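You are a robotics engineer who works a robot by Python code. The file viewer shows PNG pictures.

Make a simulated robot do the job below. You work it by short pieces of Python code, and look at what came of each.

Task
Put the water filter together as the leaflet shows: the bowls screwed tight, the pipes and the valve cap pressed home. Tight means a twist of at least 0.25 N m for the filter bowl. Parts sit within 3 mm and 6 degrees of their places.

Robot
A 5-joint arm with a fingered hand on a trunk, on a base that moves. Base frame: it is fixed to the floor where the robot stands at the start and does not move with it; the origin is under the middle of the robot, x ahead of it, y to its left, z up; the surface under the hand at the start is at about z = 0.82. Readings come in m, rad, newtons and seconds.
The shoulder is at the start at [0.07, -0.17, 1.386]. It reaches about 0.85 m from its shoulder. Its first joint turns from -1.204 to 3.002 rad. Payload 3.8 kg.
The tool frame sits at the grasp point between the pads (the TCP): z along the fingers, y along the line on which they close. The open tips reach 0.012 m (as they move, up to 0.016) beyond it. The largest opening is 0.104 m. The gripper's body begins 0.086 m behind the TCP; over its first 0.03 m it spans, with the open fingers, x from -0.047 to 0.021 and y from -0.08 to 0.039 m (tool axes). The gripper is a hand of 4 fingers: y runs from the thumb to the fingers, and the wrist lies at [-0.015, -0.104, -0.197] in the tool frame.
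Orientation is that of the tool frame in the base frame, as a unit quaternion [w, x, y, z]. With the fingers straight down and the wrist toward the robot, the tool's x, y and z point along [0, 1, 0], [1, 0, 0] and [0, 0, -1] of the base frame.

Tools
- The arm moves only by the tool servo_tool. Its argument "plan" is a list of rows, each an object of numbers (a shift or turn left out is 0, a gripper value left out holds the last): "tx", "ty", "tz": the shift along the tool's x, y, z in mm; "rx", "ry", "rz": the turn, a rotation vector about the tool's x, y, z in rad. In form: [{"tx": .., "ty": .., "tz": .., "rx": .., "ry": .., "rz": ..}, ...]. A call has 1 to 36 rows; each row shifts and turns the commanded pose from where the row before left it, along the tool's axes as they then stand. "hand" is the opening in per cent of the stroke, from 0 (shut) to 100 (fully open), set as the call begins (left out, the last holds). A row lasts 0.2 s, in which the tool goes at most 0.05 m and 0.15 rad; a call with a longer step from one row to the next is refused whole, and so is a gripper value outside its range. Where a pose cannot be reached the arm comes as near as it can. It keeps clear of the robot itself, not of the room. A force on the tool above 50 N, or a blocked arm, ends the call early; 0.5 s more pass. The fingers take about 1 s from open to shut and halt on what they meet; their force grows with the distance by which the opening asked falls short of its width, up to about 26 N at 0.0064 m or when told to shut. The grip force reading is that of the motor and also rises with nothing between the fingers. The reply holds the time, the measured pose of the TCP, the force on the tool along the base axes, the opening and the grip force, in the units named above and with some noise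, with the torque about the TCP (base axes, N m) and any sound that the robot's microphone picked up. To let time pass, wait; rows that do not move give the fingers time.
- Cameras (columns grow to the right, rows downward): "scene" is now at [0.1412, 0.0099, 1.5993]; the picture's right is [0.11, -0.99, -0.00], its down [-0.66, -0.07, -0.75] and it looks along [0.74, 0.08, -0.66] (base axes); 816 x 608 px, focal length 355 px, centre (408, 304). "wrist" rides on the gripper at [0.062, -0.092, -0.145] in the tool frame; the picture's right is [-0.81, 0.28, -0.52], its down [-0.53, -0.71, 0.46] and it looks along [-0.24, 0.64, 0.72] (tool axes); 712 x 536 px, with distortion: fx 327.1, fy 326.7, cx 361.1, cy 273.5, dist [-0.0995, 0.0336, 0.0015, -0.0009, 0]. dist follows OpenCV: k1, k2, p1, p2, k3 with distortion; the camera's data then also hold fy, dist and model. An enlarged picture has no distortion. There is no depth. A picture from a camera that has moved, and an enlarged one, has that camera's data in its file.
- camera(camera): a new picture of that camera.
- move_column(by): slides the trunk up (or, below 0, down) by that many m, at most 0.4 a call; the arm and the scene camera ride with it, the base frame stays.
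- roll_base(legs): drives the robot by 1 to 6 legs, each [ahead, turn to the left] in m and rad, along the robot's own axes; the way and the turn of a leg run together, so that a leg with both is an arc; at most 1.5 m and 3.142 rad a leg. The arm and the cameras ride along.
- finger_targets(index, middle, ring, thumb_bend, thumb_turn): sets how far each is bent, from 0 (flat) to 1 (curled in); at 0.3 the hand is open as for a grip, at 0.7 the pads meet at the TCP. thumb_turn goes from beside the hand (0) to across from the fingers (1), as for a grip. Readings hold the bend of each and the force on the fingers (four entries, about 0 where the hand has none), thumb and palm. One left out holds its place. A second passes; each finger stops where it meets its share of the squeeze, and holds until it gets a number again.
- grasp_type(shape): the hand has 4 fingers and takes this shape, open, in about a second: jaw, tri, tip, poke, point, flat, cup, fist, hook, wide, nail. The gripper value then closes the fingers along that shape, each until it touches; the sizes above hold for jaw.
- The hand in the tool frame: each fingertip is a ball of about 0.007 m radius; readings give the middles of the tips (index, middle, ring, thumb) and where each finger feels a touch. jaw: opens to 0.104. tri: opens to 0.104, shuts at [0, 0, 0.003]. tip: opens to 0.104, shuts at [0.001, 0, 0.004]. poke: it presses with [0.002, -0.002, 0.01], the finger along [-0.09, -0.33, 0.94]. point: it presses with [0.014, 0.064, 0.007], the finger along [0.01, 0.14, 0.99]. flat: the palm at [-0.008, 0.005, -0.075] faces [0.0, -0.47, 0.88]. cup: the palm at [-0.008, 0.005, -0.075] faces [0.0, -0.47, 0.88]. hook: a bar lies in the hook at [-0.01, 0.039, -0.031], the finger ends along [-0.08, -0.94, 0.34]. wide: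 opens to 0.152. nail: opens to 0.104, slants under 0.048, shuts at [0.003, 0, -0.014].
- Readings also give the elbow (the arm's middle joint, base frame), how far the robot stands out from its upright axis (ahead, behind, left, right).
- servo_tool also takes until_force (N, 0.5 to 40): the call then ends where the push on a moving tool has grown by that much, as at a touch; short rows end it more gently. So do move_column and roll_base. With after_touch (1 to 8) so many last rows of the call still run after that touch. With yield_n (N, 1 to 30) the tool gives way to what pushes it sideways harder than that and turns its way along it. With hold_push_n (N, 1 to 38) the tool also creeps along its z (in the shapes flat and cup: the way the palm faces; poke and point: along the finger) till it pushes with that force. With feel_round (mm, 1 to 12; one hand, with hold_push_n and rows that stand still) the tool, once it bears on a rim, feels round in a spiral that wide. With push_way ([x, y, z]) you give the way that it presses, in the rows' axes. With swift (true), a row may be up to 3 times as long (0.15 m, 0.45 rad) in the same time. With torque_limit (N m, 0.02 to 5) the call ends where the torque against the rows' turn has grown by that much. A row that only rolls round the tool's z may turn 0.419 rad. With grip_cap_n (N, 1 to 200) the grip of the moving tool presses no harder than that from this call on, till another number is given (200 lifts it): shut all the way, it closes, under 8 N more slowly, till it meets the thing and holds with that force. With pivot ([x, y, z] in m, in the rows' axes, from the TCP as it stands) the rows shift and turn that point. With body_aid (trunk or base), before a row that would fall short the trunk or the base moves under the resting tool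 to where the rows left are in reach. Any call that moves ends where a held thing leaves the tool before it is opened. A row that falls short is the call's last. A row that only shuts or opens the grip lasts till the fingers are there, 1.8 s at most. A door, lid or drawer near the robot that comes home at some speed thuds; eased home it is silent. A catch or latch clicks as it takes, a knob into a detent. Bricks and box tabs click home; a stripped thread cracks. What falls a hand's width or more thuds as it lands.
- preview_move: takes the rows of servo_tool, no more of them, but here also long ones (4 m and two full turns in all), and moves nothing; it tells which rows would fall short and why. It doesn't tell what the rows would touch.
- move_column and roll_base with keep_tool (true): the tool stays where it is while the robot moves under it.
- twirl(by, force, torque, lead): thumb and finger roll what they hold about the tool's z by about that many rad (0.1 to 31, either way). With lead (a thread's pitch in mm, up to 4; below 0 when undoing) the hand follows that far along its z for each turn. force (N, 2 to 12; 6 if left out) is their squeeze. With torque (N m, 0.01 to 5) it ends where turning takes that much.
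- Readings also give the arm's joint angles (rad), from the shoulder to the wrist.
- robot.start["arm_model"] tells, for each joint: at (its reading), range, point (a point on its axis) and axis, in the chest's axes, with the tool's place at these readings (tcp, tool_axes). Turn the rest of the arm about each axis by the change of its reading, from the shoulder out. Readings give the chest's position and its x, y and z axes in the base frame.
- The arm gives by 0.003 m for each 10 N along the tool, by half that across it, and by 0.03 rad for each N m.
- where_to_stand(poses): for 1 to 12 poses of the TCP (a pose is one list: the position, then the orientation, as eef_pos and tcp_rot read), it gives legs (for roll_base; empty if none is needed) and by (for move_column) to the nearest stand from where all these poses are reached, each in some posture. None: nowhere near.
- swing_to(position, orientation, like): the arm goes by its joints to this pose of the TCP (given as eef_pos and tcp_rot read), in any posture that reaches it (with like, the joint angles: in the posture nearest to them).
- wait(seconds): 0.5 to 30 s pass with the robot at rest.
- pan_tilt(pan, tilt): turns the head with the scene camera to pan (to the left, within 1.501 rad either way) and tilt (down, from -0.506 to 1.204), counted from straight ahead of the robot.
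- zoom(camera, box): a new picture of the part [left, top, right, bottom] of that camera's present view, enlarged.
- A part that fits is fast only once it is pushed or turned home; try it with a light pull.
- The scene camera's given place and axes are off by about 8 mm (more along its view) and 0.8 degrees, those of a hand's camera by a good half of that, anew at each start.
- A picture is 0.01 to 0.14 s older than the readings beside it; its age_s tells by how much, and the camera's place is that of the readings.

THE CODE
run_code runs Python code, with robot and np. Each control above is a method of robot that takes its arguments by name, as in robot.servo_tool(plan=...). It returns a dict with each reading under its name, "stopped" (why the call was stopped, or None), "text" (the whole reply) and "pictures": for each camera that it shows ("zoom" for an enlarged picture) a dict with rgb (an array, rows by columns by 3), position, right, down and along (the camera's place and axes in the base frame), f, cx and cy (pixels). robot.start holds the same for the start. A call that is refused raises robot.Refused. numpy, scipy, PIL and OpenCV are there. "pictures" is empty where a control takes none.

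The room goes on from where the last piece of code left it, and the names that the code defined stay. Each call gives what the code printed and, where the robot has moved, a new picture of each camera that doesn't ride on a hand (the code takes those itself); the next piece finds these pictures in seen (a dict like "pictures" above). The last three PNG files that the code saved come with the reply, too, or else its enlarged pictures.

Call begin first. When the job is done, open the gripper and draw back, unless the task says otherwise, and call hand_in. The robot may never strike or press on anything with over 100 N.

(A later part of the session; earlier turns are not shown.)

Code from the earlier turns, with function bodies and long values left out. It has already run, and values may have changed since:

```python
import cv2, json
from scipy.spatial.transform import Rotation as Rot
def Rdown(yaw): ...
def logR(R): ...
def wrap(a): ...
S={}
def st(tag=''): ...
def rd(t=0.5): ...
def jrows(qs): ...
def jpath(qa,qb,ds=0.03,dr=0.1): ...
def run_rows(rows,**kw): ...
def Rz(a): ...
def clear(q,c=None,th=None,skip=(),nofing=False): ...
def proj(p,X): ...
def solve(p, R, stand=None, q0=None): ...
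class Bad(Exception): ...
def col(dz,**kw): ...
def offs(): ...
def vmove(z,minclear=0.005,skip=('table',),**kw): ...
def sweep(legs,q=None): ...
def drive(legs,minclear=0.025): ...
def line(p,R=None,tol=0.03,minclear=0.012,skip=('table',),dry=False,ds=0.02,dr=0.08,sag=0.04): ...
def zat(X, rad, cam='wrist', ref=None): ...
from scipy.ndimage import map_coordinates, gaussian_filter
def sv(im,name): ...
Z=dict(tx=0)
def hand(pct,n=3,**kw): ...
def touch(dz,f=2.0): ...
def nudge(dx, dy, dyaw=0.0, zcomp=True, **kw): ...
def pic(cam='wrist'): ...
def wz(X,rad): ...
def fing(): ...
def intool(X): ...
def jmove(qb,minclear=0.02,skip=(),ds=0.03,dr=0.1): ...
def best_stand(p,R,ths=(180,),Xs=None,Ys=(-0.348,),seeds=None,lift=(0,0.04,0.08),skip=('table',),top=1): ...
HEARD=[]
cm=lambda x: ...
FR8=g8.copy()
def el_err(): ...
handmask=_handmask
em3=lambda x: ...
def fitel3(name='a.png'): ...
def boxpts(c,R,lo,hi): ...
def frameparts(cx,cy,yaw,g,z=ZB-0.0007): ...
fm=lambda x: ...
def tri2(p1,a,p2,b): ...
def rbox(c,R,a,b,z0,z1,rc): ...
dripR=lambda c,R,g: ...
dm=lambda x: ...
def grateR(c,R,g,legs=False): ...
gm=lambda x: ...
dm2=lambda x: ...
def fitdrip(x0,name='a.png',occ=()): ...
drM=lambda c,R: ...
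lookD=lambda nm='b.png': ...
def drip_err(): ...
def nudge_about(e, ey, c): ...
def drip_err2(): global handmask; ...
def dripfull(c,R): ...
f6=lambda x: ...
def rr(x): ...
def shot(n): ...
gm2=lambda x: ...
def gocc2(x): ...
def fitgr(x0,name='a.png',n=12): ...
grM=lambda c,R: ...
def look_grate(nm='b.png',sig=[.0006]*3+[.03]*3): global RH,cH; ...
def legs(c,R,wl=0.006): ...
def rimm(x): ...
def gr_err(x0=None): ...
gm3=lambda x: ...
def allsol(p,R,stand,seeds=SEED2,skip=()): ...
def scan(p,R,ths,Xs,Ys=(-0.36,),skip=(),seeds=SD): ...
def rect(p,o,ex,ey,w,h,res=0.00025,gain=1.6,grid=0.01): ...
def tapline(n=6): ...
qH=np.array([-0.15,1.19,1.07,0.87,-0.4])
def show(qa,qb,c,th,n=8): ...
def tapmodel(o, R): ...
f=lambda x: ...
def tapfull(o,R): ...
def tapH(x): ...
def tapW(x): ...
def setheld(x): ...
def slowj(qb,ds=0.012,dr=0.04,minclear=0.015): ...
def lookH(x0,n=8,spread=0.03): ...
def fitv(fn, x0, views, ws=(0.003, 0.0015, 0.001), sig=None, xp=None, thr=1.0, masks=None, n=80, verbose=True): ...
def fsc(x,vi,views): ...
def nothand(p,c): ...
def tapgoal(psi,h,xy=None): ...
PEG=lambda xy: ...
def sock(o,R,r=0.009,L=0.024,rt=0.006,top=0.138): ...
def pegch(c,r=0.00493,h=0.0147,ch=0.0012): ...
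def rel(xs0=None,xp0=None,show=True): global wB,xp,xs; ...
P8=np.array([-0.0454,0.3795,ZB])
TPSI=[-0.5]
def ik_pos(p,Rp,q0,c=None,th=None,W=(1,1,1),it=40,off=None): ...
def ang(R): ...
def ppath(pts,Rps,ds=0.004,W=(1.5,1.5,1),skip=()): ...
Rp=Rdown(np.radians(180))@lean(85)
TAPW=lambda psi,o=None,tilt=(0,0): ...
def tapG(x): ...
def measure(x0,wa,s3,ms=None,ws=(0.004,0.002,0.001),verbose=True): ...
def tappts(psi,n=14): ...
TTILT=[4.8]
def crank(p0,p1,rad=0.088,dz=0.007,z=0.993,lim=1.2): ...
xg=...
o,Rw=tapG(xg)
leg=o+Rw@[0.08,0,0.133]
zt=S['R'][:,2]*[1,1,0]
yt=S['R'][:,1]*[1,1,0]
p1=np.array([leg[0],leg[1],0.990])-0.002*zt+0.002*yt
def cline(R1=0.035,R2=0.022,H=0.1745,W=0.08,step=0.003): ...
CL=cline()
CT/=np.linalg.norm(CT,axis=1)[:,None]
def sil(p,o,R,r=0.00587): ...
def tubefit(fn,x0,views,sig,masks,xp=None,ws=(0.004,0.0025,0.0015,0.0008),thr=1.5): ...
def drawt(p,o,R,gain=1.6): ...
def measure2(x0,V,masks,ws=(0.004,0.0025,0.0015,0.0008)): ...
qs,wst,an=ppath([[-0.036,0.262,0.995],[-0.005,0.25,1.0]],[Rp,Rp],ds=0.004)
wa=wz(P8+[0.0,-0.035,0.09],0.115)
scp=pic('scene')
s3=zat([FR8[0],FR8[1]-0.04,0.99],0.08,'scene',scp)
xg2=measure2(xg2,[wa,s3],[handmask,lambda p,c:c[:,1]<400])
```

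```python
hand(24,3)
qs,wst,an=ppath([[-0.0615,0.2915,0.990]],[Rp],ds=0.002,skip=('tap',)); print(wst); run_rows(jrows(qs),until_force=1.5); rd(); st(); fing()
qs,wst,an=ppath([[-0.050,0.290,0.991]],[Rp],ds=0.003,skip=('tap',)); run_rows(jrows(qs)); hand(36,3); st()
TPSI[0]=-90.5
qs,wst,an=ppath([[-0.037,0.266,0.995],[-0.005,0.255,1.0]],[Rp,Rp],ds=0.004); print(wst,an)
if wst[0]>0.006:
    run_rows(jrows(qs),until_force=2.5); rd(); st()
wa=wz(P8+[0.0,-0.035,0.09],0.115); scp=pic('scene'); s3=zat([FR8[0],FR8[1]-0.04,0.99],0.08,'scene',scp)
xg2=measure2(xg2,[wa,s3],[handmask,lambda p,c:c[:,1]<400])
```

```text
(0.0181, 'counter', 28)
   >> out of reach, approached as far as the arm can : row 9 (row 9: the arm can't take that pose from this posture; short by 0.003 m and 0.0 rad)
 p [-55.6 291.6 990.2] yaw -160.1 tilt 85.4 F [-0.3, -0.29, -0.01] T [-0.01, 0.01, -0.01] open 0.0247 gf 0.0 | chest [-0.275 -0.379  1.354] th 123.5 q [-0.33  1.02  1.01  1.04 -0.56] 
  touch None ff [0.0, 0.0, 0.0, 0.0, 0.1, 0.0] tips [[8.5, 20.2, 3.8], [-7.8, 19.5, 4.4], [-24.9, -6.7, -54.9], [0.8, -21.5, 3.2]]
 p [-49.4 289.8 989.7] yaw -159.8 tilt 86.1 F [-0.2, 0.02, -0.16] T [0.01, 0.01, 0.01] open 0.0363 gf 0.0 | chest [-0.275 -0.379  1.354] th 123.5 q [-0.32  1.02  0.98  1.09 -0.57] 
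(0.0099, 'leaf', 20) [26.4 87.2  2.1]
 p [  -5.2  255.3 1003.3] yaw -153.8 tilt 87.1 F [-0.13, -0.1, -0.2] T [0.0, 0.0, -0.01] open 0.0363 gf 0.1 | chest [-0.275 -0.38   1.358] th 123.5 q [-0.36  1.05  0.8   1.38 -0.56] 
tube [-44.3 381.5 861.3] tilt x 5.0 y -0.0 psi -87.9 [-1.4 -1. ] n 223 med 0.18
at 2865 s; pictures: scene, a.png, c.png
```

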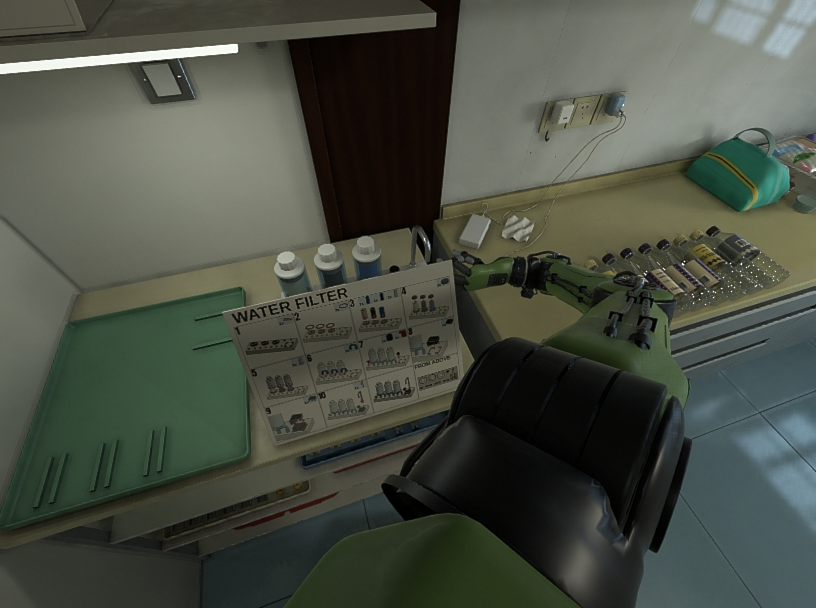

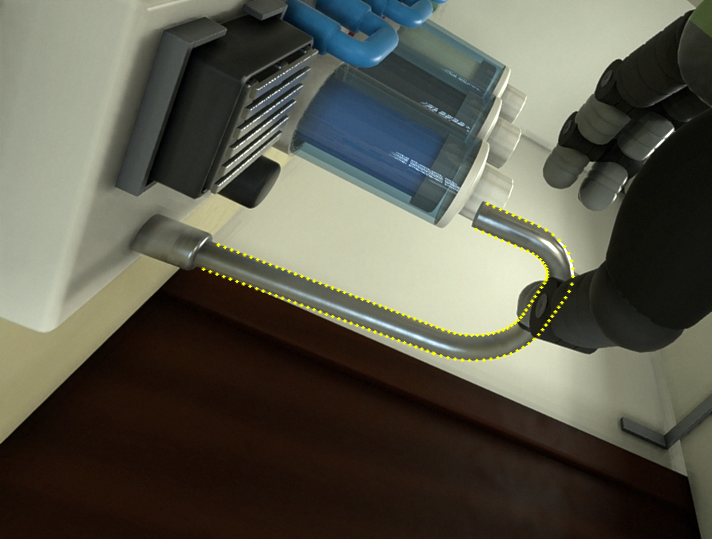

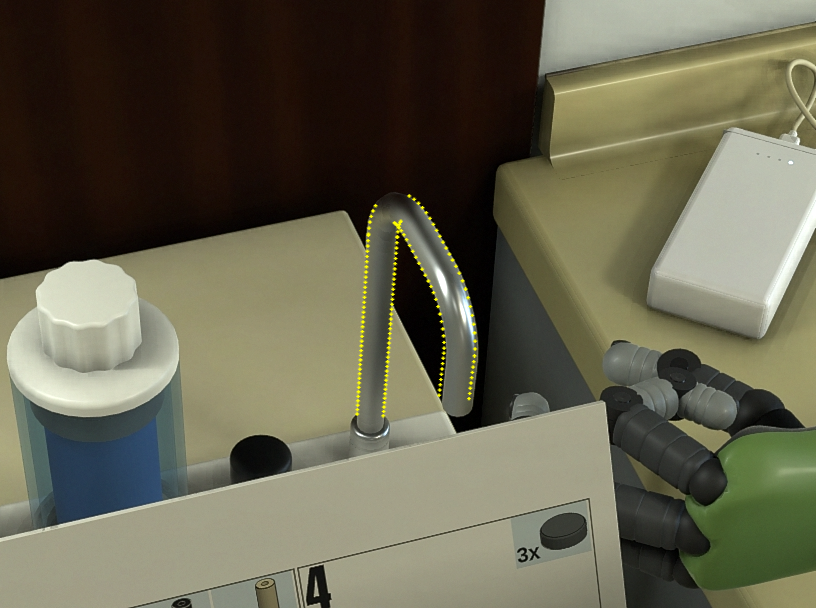

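```python
TPSI[0]=-87.5; TTILT[0]=5
ptop=np.array([-0.045,0.335,1.04])
print(best_stand(ptop,Rdown(np.pi),ths=(180,165,150),Ys=(-0.38,),Xs=np.arange(-0.2,0.36,0.05),skip=('table','tap'),lift=(0,0.05),top=8))
print([clear(S['q'],S['c']+[0,0,dz]) for dz in (0.02,0.04,0.06,0.08,0.1,0.12)])
show(S['q'],qH,np.array([*S['c'][:2],1.48]),S['th'],5)
```

```text
[(np.float64(0.0371), (0.0666, 'cab', 37), np.float64(0.1), -0.38, 165, np.float64(1.43), np.float64(0.096), array([-0.94,  1.6 ,  0.96,  0.76,  1.39])), (np.float64(0.0369), (0.0713, 'tall', 4), np.float64(-0.0), -0.38, 150, np.float64(1.38), np.float64(0.094), array([-0.92,  1.79,  1.06,  0.82,  1.36])), (np.float64(0.0368), (0.0664, 'cab', 37), np.float64(0.15), -0.38, 165, np.float64(1.4), np.float64(0.093), array([-0.92,  1.7 ,  1.  ,  0.73,  1.49])), (np.float64(0.0368), (0.0713, 'tall', 4), np.float64(-0.05), -0.38, 150, np.float64(1.4), np.float64(0.093), array([-0.95,  1.7 ,  0.98,  0.9 ,  1.28])), (np.float64(0.0366), (0.0713, 'tall', 4), np.float64(0.05), -0.38, 150, np.float64(1.35), np.float64(0.091), array([-0.89,  1.88,  1.11,  0.78,  1.46])), (np.float64(0.0364), (0.0713, 'tall', 4), np.float64(-0.1), -0.38, 150, np.float64(1.41), np.float64(0.089), array([-0.97,  1.63,  0.88,  1.  ,  1.21])), (np.float64(0.0362), (0.0713, 'tall', 4), np.float64(0.2), -0.38, 165, np.float64(1.36), np.float64(0.087), array([-0.9 ,  1.81,  1.01,  0.72,  1.61])), (np.float64(0.0359), (0.0713, 'tall', 4), np.float64(0.25), -0.38, 180, np.float64(1.41), np.float64(0.084), array([-0.93,  1.56,  0.79,  0.78,  1.56]))]
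[(0.0189, 'leaf', 20), (0.0154, 'leaf', 7), (0.0093, 'leaf', 7), (0.0088, 'leaf', 3), (0.0115, 'leaf', 3), (0.0255, 'leaf', 3)]
0.00 [-0.006  0.255  1.125] g in tool [ 1.   -0.03  0.05] low 1.021 wrist [0.18 0.13 1.15] elbow [ 0.09 -0.09  1.31] (0.027, 'leaf', 3)
0.20 [-0.019  0.285  1.143] g in tool [ 1.   -0.02  0.05] low 1.039 wrist [0.16 0.15 1.17] elbow [ 0.09 -0.08  1.32] (0.0452, 'leaf', 16)
0.40 [-0.033  0.313  1.164] g in tool [ 1.   -0.01  0.04] low 1.060 wrist [0.14 0.17 1.19] elbow [ 0.09 -0.07  1.33] (0.0707, 'leaf', 16)
0.60 [-0.045  0.339  1.187] g in tool [ 1.   -0.01  0.03] low 1.083 wrist [0.12 0.19 1.21] elbow [ 0.09 -0.06  1.33] (0.1024, 'leaf', 17)
0.80 [-0.057  0.363  1.212] g in tool [ 1.   -0.    0.02] low 1.108 wrist [0.1  0.21 1.23] elbow [ 0.09 -0.05  1.34] (0.1332, 'leaf', 28)
1.00 [-0.068  0.384  1.24 ] g in tool [ 1.   -0.    0.01] low 1.136 wrist [0.09 0.22 1.26] elbow [ 0.08 -0.05  1.35] (0.1219, 'shelf', 11)
at 2865 s; pictures: none, as the robot has not moved
```

```python
qs,wst,an=ppath([[0.02,0.272,1.012]],[Rp],ds=0.008); print(wst,an); run_rows(jrows(qs)); st()
vmove(S['p'][2]+1.48-S['c'][2],minclear=0.018); st()
print(jmove(qH,minclear=0.025)); st()
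drive([[0,wrap(np.pi-S['th'])]]); st()
s=solve(ptop,Rdown(np.pi),(0.22,S['c'][1],np.pi),np.array([-0.93,1.56,0.79,0.78,1.56])); qU=s[0]; print(s)
show(S['q'],qU,S['c'],S['th'],5)
```

```text
(0.0233, 'leaf', 20) [22.6 86.9  1.9]
 p [  19.  271. 1009.] yaw -157.1 tilt 86.9 F [-0.5, -0.2, 0.1] T [0.02, -0.01, 0.02] open 0.0363 gf 0.0 | chest [-0.275 -0.38   1.354] th 123.5 q [-0.3   1.06  0.7   1.4  -0.52] 
 p [  19.9  271.  1133.5] yaw -157.0 tilt 86.9 F [0.2, -0.6, 0.5] T [0.01, 0.01, 0.02] open 0.0363 gf 0.1 | chest [-0.274 -0.379  1.48 ] th 123.5 q [-0.3   1.06  0.7   1.4  -0.52] 
(0.0548, 'leaf', 3)
 p [ -67.9  386.2 1239.1] yaw -164.0 tilt 89.0 F [0.1, -0.1, 1.2] T [-0.01, 0.01, 0.02] open 0.0363 gf 0.1 | chest [-0.275 -0.38   1.478] th 123.5 q [-0.15  1.2   1.08  0.86 -0.39] 
 p [-811.6  202.  1240. ] yaw -106.3 tilt 89.1 F [-0.6, -0.2, 0.8] T [0.0, 0.0, -0.03] open 0.0363 gf 0.1 | chest [-0.275 -0.379  1.482] th -178.7 q [-0.15  1.19  1.08  0.86 -0.39] 
(array([-0.9251,  1.4928,  0.7837,  0.7874,  1.493 ]), np.float64(1.4299979878017606), np.float64(0.08826092193480731))
0.00 [-0.811  0.203  1.241] g in tool [ 1.   -0.    0.02] low 1.137 wrist [-0.59  0.25  1.26] elbow [-0.37  0.1   1.35] (0.1164, 'wall', 0)
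0.20 [-0.763  0.235  1.18 ] g in tool [ 0.91 -0.16  0.38] low 1.085 wrist [-0.55  0.27  1.25] elbow [-0.35  0.11  1.37] (0.1254, 'shelf', 29)
0.40 [-0.708  0.263  1.136] g in tool [ 0.7  -0.25  0.67] low 1.063 wrist [-0.52  0.29  1.25] elbow [-0.34  0.12  1.39] (0.1069, 'leaf', 28)
0.60 [-0.651  0.287  1.108] g in tool [ 0.43 -0.24  0.87] low 1.064 wrist [-0.49  0.31  1.26] elbow [-0.34  0.12  1.41] (0.0908, 'shelf', 30)
0.80 [-0.6    0.309  1.095] g in tool [ 0.18 -0.15  0.97] low 1.076 wrist [-0.47  0.33  1.27] elbow [-0.35  0.13  1.43] (0.0703, 'shelf', 30)
1.00 [-0.556  0.329  1.092] g in tool [ 0. -0.  1.] low 1.092 wrist [-0.45  0.35  1.29] elbow [-0.35  0.13  1.44] (0.0502, 'shelf', 30)
at 2877 s; pictures: scene
```

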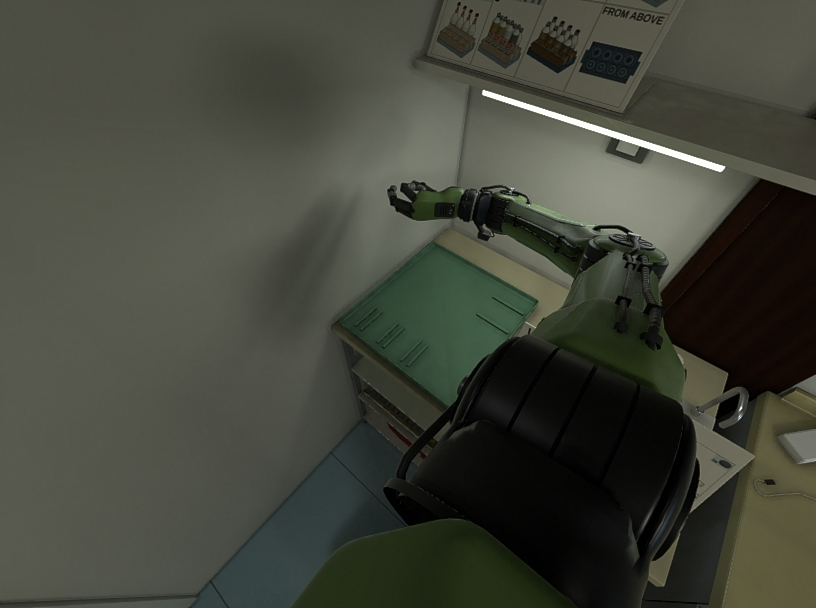

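```python
print(jmove(qU,minclear=0.025)); st()
drive([[0,wrap(np.pi-S['th'])]]) if abs(wrap(np.pi-S['th']))>0.012 else None
print(sweep([[-(0.22-S['c'][0]),0]]))
drive([[-(0.22-S['c'][0]),0]],minclear=0.02); st()
wa=wz(P8+[0.0,-0.04,0.12],0.10); scp=pic('scene'); s3=zat([FR8[0],FR8[1]-0.04,0.99],0.11,'scene',scp)
sv(drawt(wa,*tapG(xg2)),'/tmp/a.png'); sv(drawt(s3,*tapG(xg2)),'/tmp/c.png')
```

```text
(0.0502, 'shelf', 30)
 p [-556.   327.9 1090.8] yaw -178.9 tilt 0.2 F [-0.4, -0.6, -0.3] T [-0.01, 0.0, -0.03] open 0.0363 gf 0.1 | chest [-0.275 -0.379  1.482] th -178.7 q [-0.92  1.49  0.78  0.78  1.49] 
((0.0413, 'tap', 12), np.float64(0.37856544008859494), array([ 0.22  , -0.3789,  1.4816]), np.float64(179.95637415612114))
 p [ -34.   334.6 1091.1] yaw 179.7 tilt 0.3 F [-0.7, -0.5, 0.2] T [0.02, -0.05, -0.03] open 0.0363 gf 0.0 | chest [ 0.231 -0.38   1.481] th 179.7 q [-0.92  1.49  0.79  0.78  1.49]
at 2885 s; pictures: scene, a.png, c.png
```

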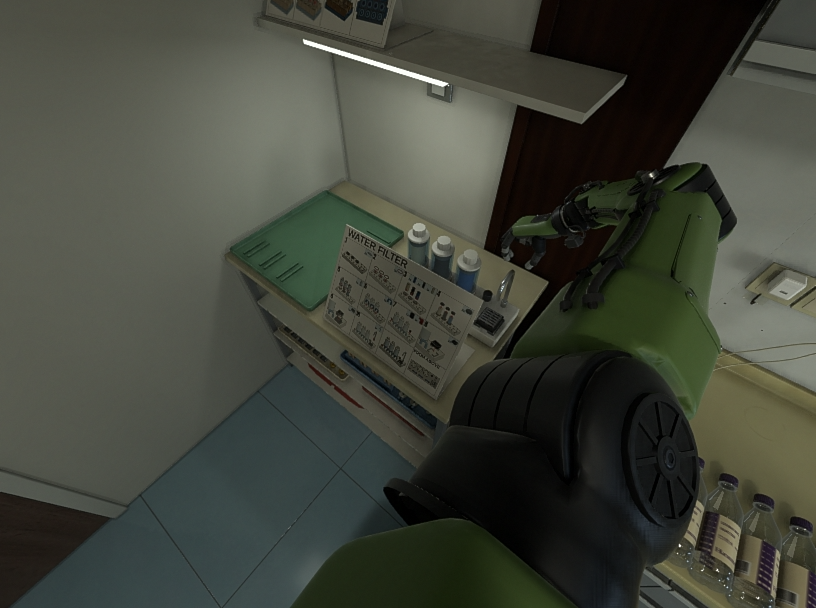

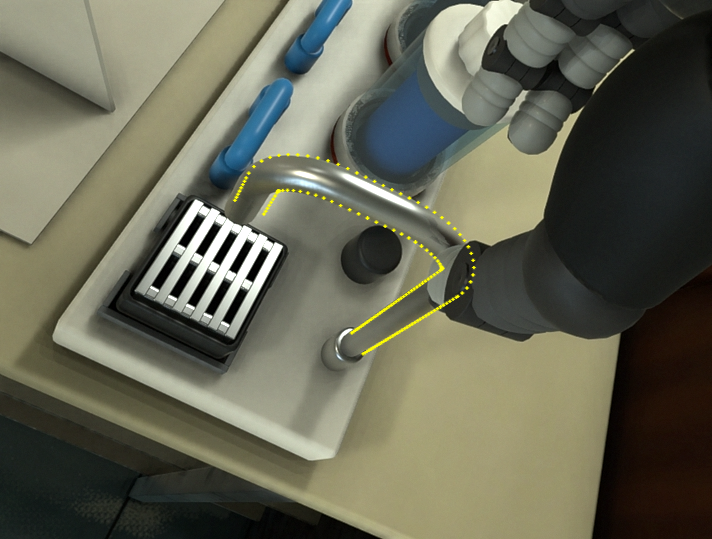

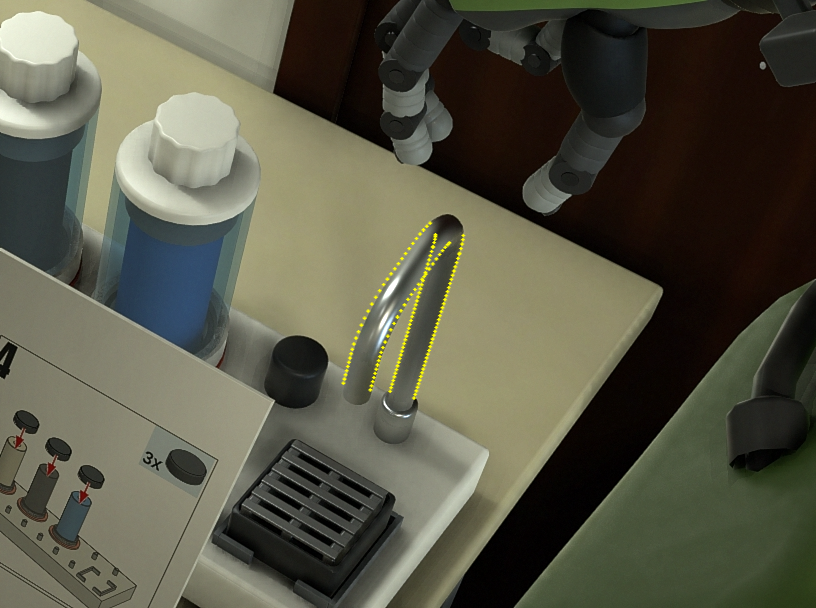

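```python
xg3=measure2(np.r_[xg2[:6],0,0],[wa,s3],[handmask,None])
o,Rw=tapG(xg3); SG=0.043; g=o+Rw@[SG,0,0.1745]; print(g,intool(g))
line([g[0]-0.0016,g[1],1.062],182.5,skip=('table',),minclear=0.008); st(); print(intool(g))
wa=wz(P8+[0.0,-0.04,0.13],0.085); scp=pic('scene'); s3=zat([FR8[0],FR8[1]-0.04,0.99],0.11,'scene',scp)
xg3=measure2(xg3,[wa,s3],[handmask,None])
o,Rw=tapG(xg3); g=o+Rw@[SG,0,0.1745]; print(g,intool(g))
```

```text
tube [-44.3 381.  860.7] tilt x 5.7 y -0.0 psi -87.1 [ 0.6 -1.7] n 227 med 0.20
[-0.0422  0.321   1.0301] [0.0139 0.0079 0.061 ]
 p [ -46.8  321.1 1062.4] yaw -177.5 tilt 0.0 F [0.0, -0.2, -0.2] T [0.01, 0.02, -0.03] open 0.0363 gf 0.0 | chest [ 0.227 -0.382  1.457] th 179.7 q [-0.93  1.5   0.83  0.76  1.47] 
[ 0.0003 -0.0046  0.0323]
tube [-44.8 380.8 861. ] tilt x 5.5 y -0.1 psi -87.1 [ 0.4 -1.5] n 211 med 0.20
[-0.0428  0.3214  1.0306] [-0.0001 -0.0039  0.0318]
at 2887 s; pictures: scene, a.png, c.png
```

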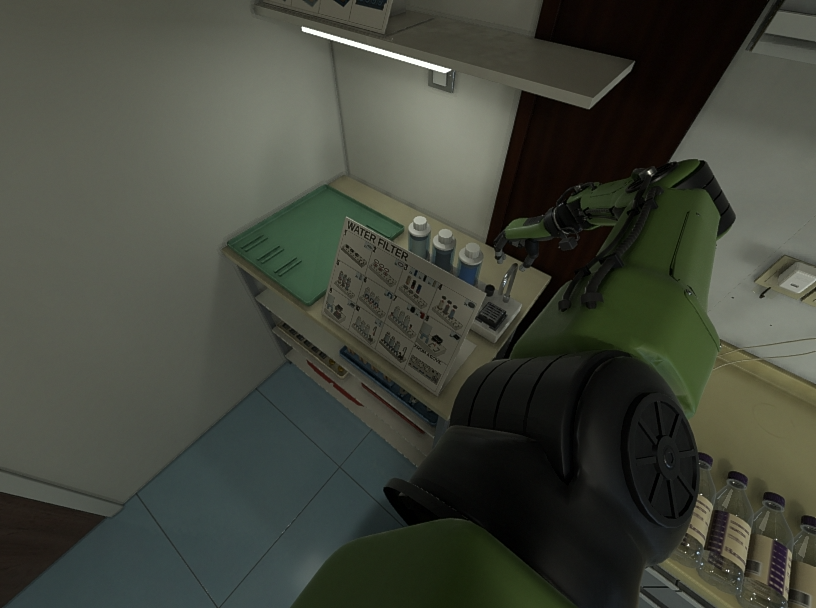

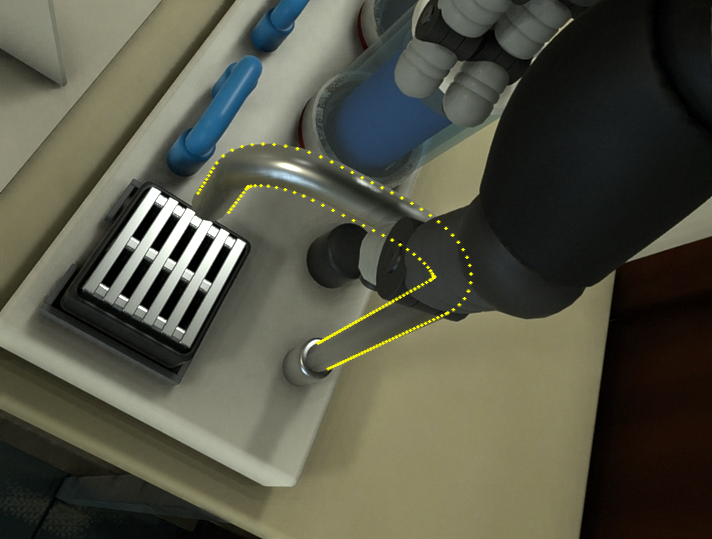

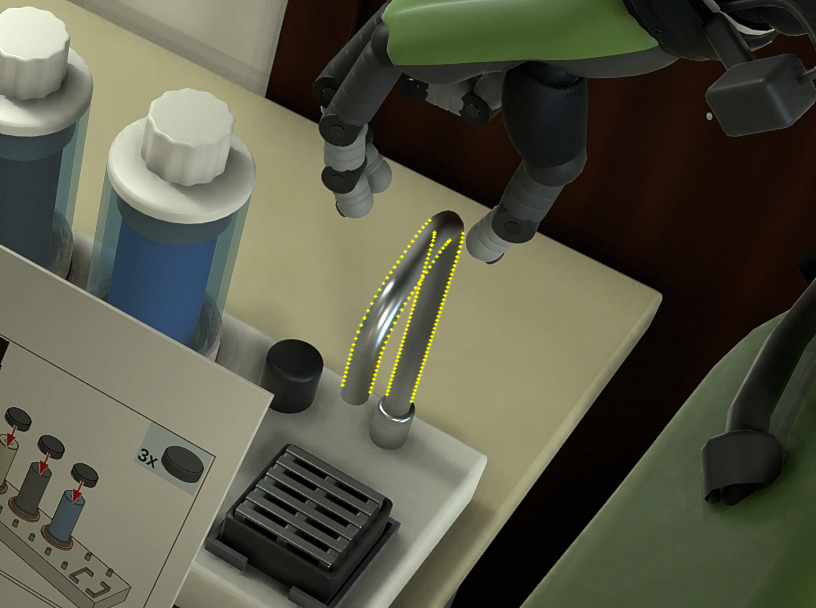

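```python
RTN=Rz(np.radians(-90.9)); RHN=Rdown(np.radians(179.1)); REL=RTN.T@RHN
Rg=Rw@REL; pg_=g+Rg@[0,0.0016,-0.004]
print(pg_,ang(Rg))
line([pg_[0],pg_[1],1.06],Rg,skip=('table',),minclear=0.008); 
e=pg_-S['p']; print(e)
if np.hypot(*e[:2])>0.0012: nudge(e[0],e[1])
st(); hand(28,3)
wa=wz(P8+[0.0,-0.04,0.13],0.085)
xg3=measure2(xg3,[wa,s3],[handmask,None])
o,Rw=tapG(xg3); g=o+Rw@[SG,0,0.1745]; print(g,intool(g),np.degrees(logR(S['R']@(Rw@REL).T)))
```

```text
[-0.0444  0.3209  1.0345] [-0.8  5.5 -0.3]
[-0.001   0.0007 -0.0249]
 p [ -43.5  319.3 1060.4] yaw -177.0 tilt 5.3 F [-0.2, 0.7, 1.0] T [0.01, 0.0, -0.04] open 0.0363 gf 0.0 | chest [ 0.227 -0.38   1.479] th 179.7 q [-0.93  1.48  0.92  0.61  1.37] 
tube [-45.1 380.3 860.9] tilt x 5.2 y -0.1 psi -87.1 [ 0.8 -1.1] n 221 med 0.19
[-0.0434  0.3217  1.0308] [0.0005 0.0001 0.0295] [ 0.1381 -0.1635  0.093 ]
at 2892 s; pictures: scene, a.png, c.png
```

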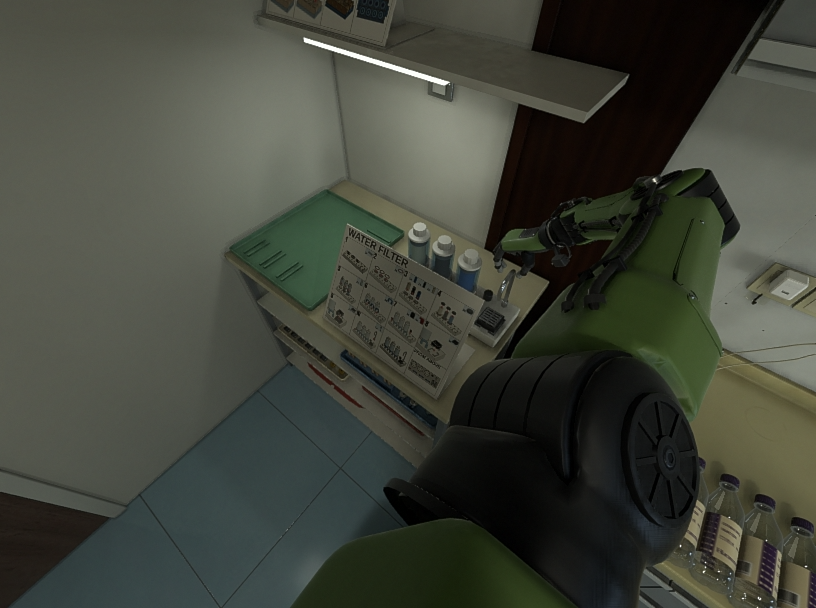

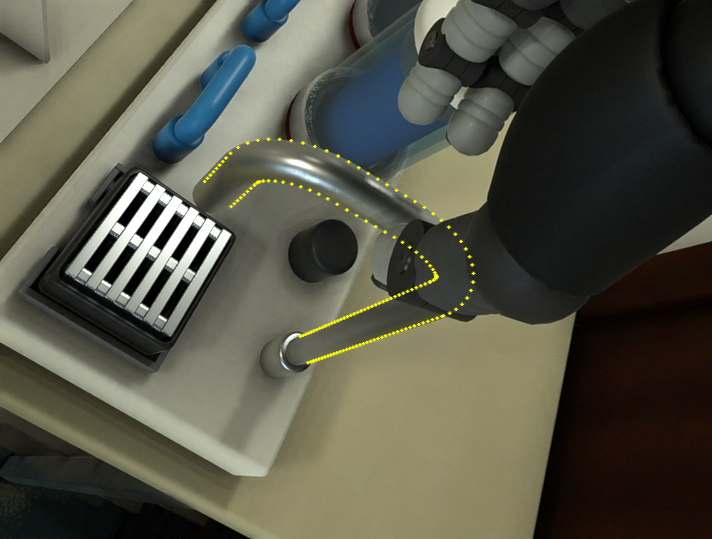

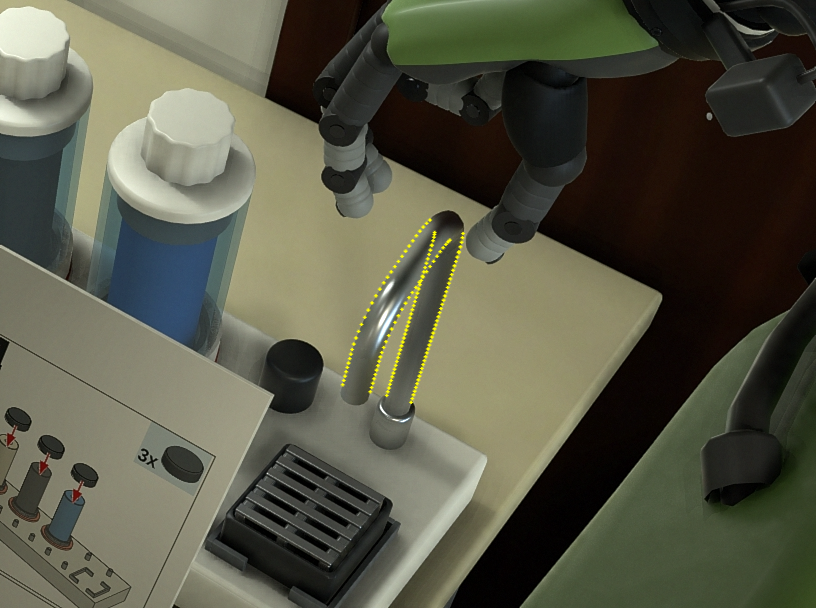

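```python
touch(0.0262,2.0); rd(); st(); print(intool(g))
n0=len(HEARD)
hand(18,3); hand(0,5,grip_cap_n=3.5); rd(); st(); fing(); print(HEARD[n0:])
wa=wz(P8+[0.0,-0.04,0.12],0.085); scp=pic('scene'); s3=zat([FR8[0],FR8[1]-0.04,0.98],0.11,'scene',scp)
xg4=measure2(xg3,[wa,s3],[handmask,lambda p,c:c[:,1]>265])
```

```text
p [ -43.2  320.7 1033.7] yaw -177.0 tilt 5.3 F [0.33, -0.13, 0.16] T [0.01, 0.0, -0.02] open 0.0287 gf 0.0 | chest [ 0.226 -0.381  1.453] th 179.7 q [-0.93  1.48  0.92  0.61  1.37] 
[-0.0008  0.0002  0.003 ]
 p [ -43.2  320.5 1033.8] yaw -177.1 tilt 5.4 F [-0.24, 0.1, 0.04] T [-0.01, 0.0, -0.01] open 0.0053 gf 3.5 | chest [ 0.226 -0.381  1.453] th 179.7 q [-0.93  1.48  0.92  0.61  1.37] 
  touch [[0.0089, 0.0036, 0.0039], [-0.0091, 0.0053, 0.003], None, [0.0001, -0.0081, 0.0037]] ff [3.2, 1.4, 0.0, 0.1, 4.9, 0.1] tips [[8.7, 9.3, 4.9], [-9.4, 10.6, 4.5], [-25.1, -6.9, -62.0], [0.3, -12.6, 2.7]]
[]
tube [-44.5 381.  860.3] tilt x 5.0 y -0.3 psi -86.5 [-0.5 -0.4] n 154 med 0.25
at 2898 s; pictures: scene, a.png, c.png
```

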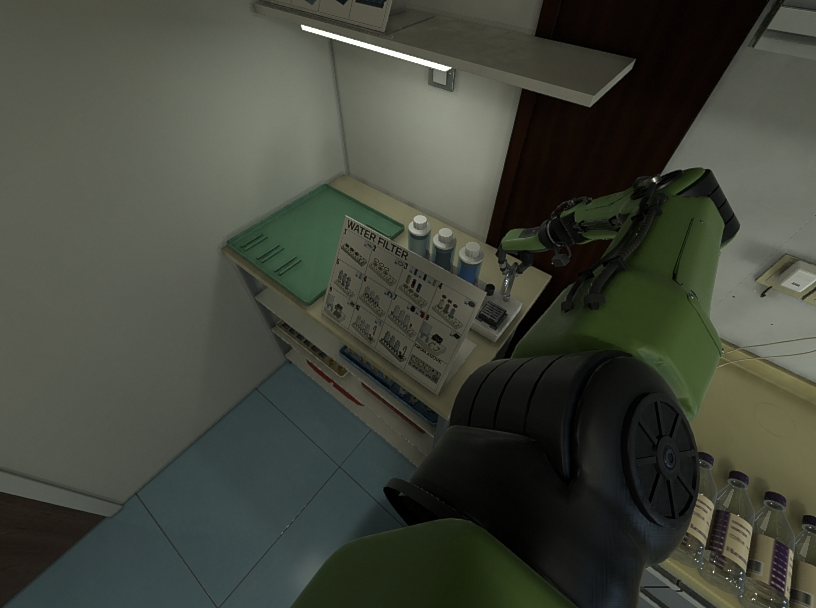

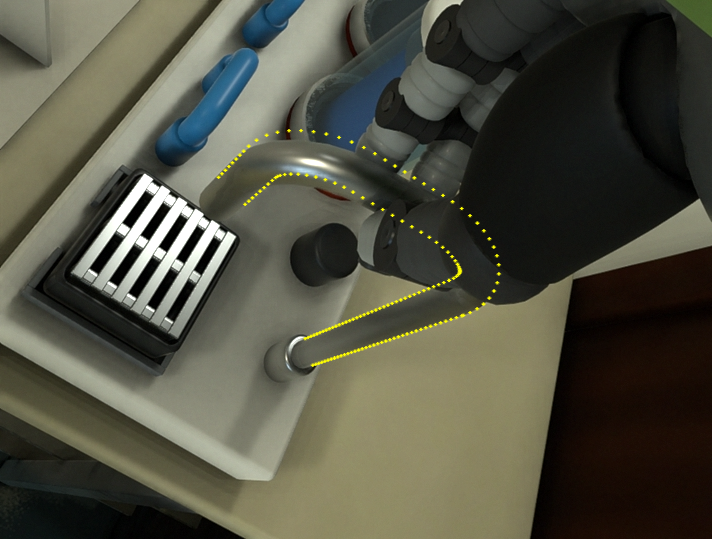

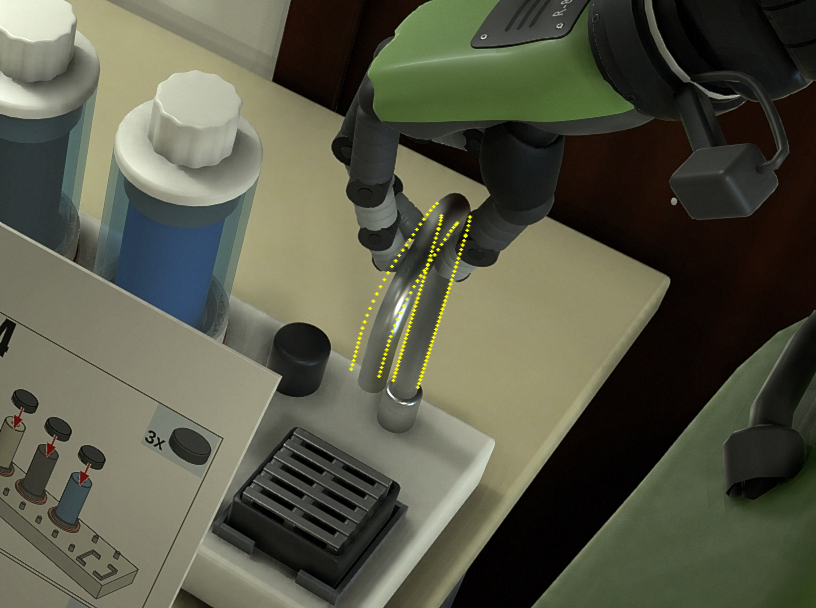

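```python
x0=xg4.copy(); x0[5]=np.radians(-83.3)
xg4=measure2(x0,[wa,s3],[handmask,lambda p,c:c[:,1]>265],ws=(0.0025,0.0015,0.0008))
def rigid(pg,Rg,n,dry=False):
    p0=S['p'].copy(); Ra=S['R'].copy(); w=logR(Rg@Ra.T); off=offs(); q=S['q']; cz=S['c'][2]
    for k in range(1,n+1):
        pk=p0+(pg-p0)*k/n; Rk=Rot.from_rotvec(w*k/n).as_matrix()@Ra
        s=solve(pk-off,Rk,q0=q if dry else S['q']); dc=s[1]-cz
        if dry: print(round(dc*1000,1),end=' '); q=s[0]; cz=s[1]; continue
        if dc>0: col(dc)
        r=run_rows(jrows(jpath(S['q'],s[0]))+[Z])
        if r['stopped']: st(); raise Bad('stopped')
        col(pk[2]-S['p'][2]); cz=S['c'][2]; rd(); st()
        if np.linalg.norm(S['r']['mean force'])>2.5: raise Bad('force')
def goal_from(x,lift=0.002):
    o,Rw=tapG(x); Rd=RTN@Rw.T; piv=o+Rw@[0,0,0.007]
    return piv+Rd@(S['p']-piv)+[0,0,lift],Rd@S['R']
pg2,Rg2=goal_from(xg4); print(pg2-S['p'],np.degrees(logR(Rg2@S['R'].T))); rigid(pg2,Rg2,8,dry=True)
```

```text
tube [-44.2 380.9 860.8] tilt x 5.6 y 0.1 psi -84.1 [-0.4 -1.9] n 182 med 0.21
[-0.0053  0.0166  0.007 ] [-5.5801  0.2653 -6.7943]
-2.5 -3.0 -3.1 -3.2 -3.3 -3.4 -3.5 -3.7
at 2898 s; pictures: a.png, c.png
```

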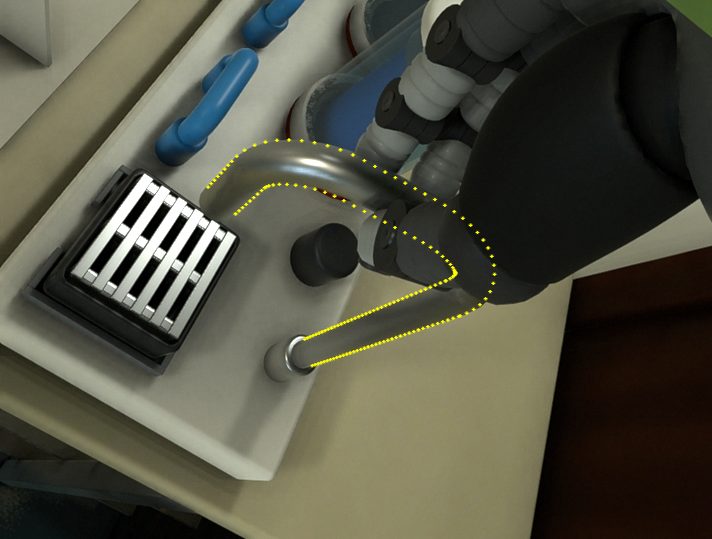

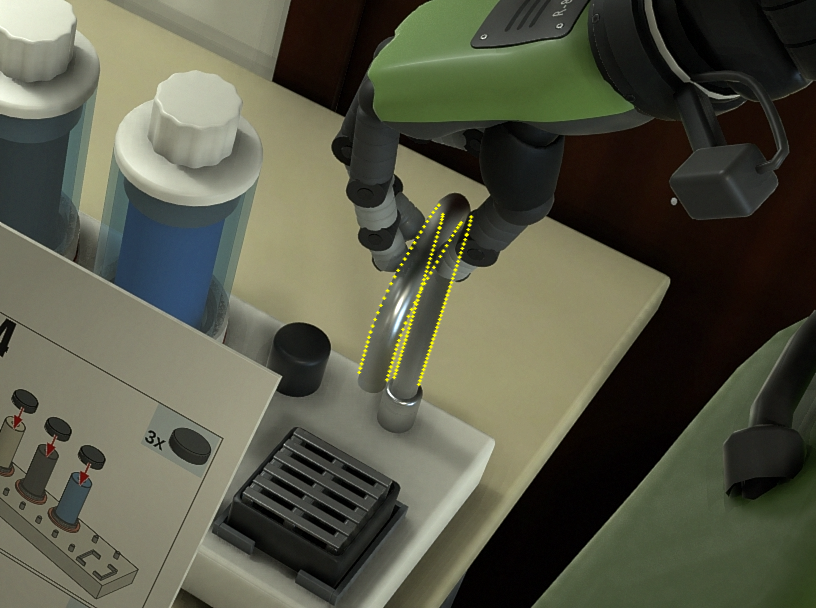

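```python
rigid(pg2,Rg2,8); fing(); print(HEARD[n0:])
def lookT(x0,ws=(0.004,0.0025,0.0015,0.0008),starts=(0,-3,3)):
    global wa,s3
    wa=wz(P8+[0.0,-0.04,0.12],0.085); scp=pic('scene'); s3=zat([FR8[0],FR8[1]-0.04,0.98],0.11,'scene',scp)
    out=[]
    for dpsi in starts:
        x=np.array(x0,float); x[5]+=np.radians(dpsi); out.append(measure2(x,[wa,s3],[handmask,lambda p,c:c[:,1]>255],ws=ws))
    x=np.median(out,axis=0); return measure2(x,[wa,s3],[handmask,lambda p,c:c[:,1]>255],ws=ws[-2:])
xg5=lookT(np.r_[xg4[:3]+[0,0,0.002],0,0,np.radians(-90.9),xg4[6:]])
```

```text
p [ -45.   322.4 1034.1] yaw -177.7 tilt 4.7 F [0.07, 0.02, -0.9] T [0.02, 0.02, 0.0] open 0.0063 gf 3.5 | chest [ 0.227 -0.38   1.451] th 179.7 q [-0.93  1.48  0.91  0.63  1.4 ] 
 p [ -45.8  323.1 1035.3] yaw -178.7 tilt 3.9 F [0.35, 0.16, -0.69] T [0.02, 0.03, -0.01] open 0.0063 gf 3.3 | chest [ 0.227 -0.381  1.447] th 179.7 q [-0.93  1.49  0.9   0.64  1.42] 
   >> heard : snap
 p [ -48.2  327.6 1041.2] yaw -179.8 tilt 3.9 F [-1.17, -1.53, 12.74] T [0.0, 0.03, -0.02] open 0.007 gf 3.7 | chest [ 0.228 -0.384  1.444] th 179.7 q [-0.93  1.5   0.88  0.65  1.46] 
Traceback (most recent call last):
  File "code313", line 1, in <module>
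    rigid(pg2,Rg2,8); fing(); print(HEARD[n0:])
    ~~~~~^^^^^^^^^^^
  File "code312", line 13, in rigid
    if np.linalg.norm(S['r']['mean force'])>2.5: raise Bad('force')
                                                 ^^^^^^^^^^^^^^^^^^
Bad: force
at 2904 s; pictures: scene
```

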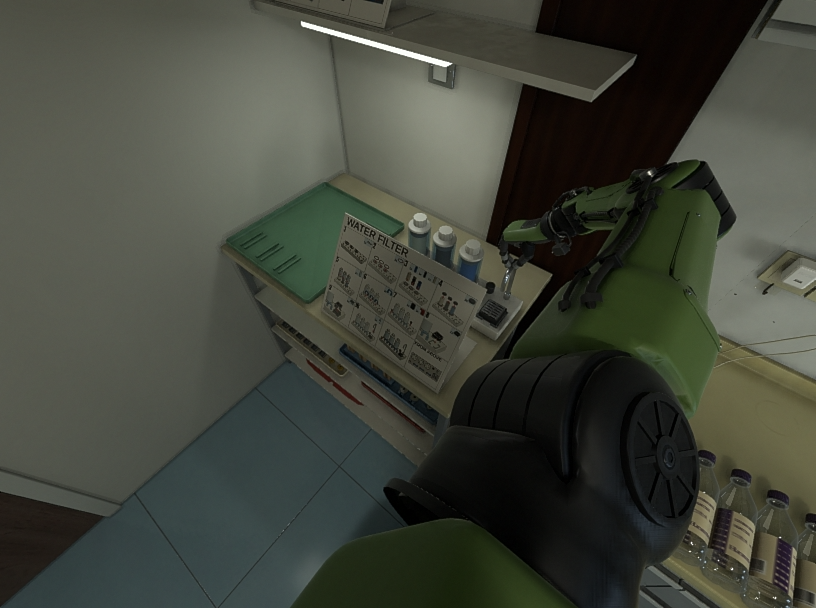

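```python
fing()
hand(30,4); rd(); st(); fing()
col(0.03); rd(); st(); print(HEARD[n0:])
def lookT(x0,ws=(0.004,0.0025,0.0015,0.0008),starts=(0,-3,3),sm=None):
    global wa,s3
    wa=wz(P8+[0.0,-0.04,0.12],0.085); scp=pic('scene'); s3=zat([FR8[0],FR8[1]-0.04,0.98],0.11,'scene',scp)
    out=[]
    for dpsi in starts:
        x=np.array(x0,float); x[5]+=np.radians(dpsi); out.append(measure2(x,[wa,s3],[handmask,sm],ws=ws))
    x=np.median(out,axis=0); return measure2(x,[wa,s3],[handmask,sm],ws=ws[-2:])
xg5=lookT(np.r_[xg4[:3],0,0,np.radians(-90),xg4[6:]])
```

```text
touch [[0.0081, 0.0022, 0.0061], [-0.0096, 0.0019, 0.0057], None, [0.0009, -0.0069, 0.0059]] ff [4.1, 0.8, 0.0, 0.0, 9.8, 0.0] tips [[9.0, 6.0, 3.1], [-9.5, 8.2, 1.8], [-25.1, -6.9, -62.0], [0.4, -11.3, 2.0]]
 p [ -49.7  331.3 1040.3] yaw -179.6 tilt 3.8 F [0.13, -0.21, 0.04] T [-0.03, 0.01, 0.02] open 0.0316 gf 0.0 | chest [ 0.225 -0.381  1.444] th 179.7 q [-0.93  1.51  0.87  0.65  1.46] 
  touch None ff [0.0, 0.0, 0.1, 0.0, 0.0, 0.1] tips [[9.2, 23.0, 3.9], [-9.5, 23.0, 3.9], [-25.0, -7.8, -55.7], [0.2, -23.7, 2.6]]
 p [ -49.1  331.  1070.8] yaw -179.6 tilt 3.8 F [0.06, 0.04, 0.59] T [-0.03, -0.03, -0.01] open 0.0315 gf 0.0 | chest [ 0.227 -0.382  1.476] th 179.7 q [-0.93  1.5   0.87  0.65  1.46] 
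[(2903.9, 'snap')]
tube [-45.6 381.1 861. ] tilt x -1.3 y -0.6 psi -89.0 [ 1.2 -0.4] n 175 med 0.19
tube [-45.3 380.9 860.5] tilt x -0.3 y -0.1 psi -92.2 [ 0.5 -0.8] n 168 med 0.17
tube [-44.9 380.8 860.2] tilt x 0.6 y 0.4 psi -85.4 [-1.3  2.1] n 195 med 0.23
tube [-45.1 380.8 860.2] tilt x -0.1 y 0.1 psi -88.9 [ 0.2 -0.9] n 167 med 0.15
at 2909 s; pictures: scene, a.png, c.png
```

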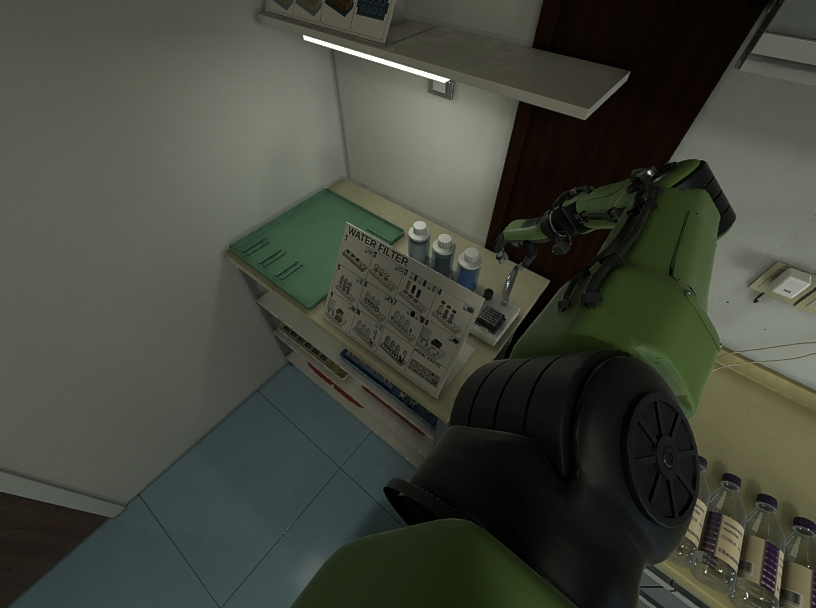

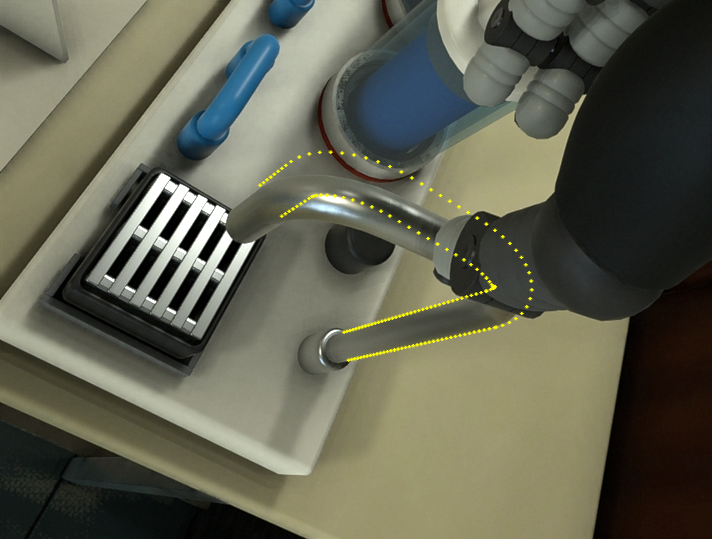

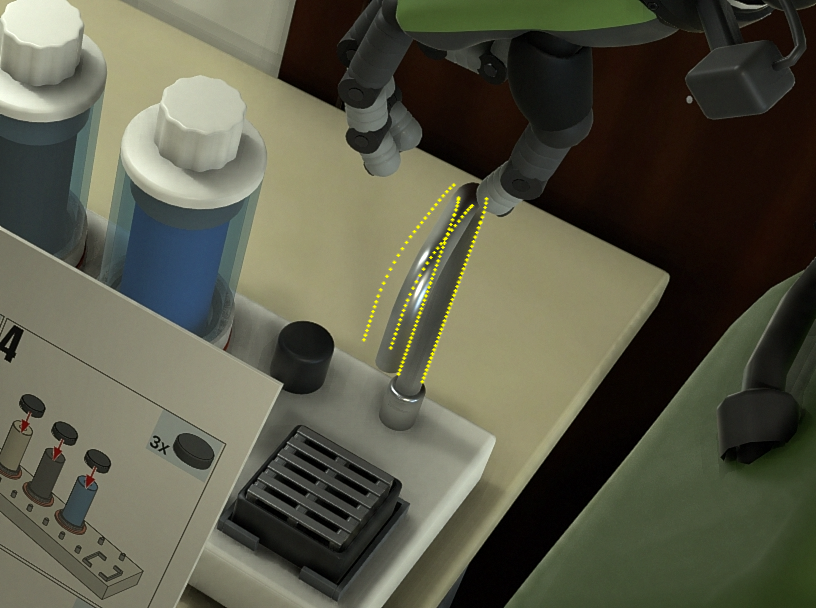

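```python
for ps in (-83,-80,-77):
    x=measure2(np.r_[xg5[:3],0,0,np.radians(ps),0,-0.001],[wa,s3],[handmask,None],ws=(0.003,0.002,0.0012,0.0008))
xg5=measure2(np.r_[xg5[:3],0,0,np.radians(-80),0,-0.001],[wa,s3],[handmask,None],ws=(0.003,0.002,0.0012,0.0008))
```

```text
tube [-44.4 380.4 861. ] tilt x 0.9 y 0.4 psi -83.7 [-0.5 -1.2] n 240 med 0.22
tube [-45.1 380.8 860.4] tilt x 0.0 y 0.1 psi -79.6 [-0. -0.] n 162 med 0.14
tube [-45.1 380.8 860. ] tilt x -0.1 y 0.1 psi -76.5 [-0.1 -0. ] n 193 med 0.16
tube [-45.1 380.8 860.4] tilt x 0.0 y 0.1 psi -79.6 [-0. -0.] n 162 med 0.14
at 2909 s; pictures: a.png, c.png
```

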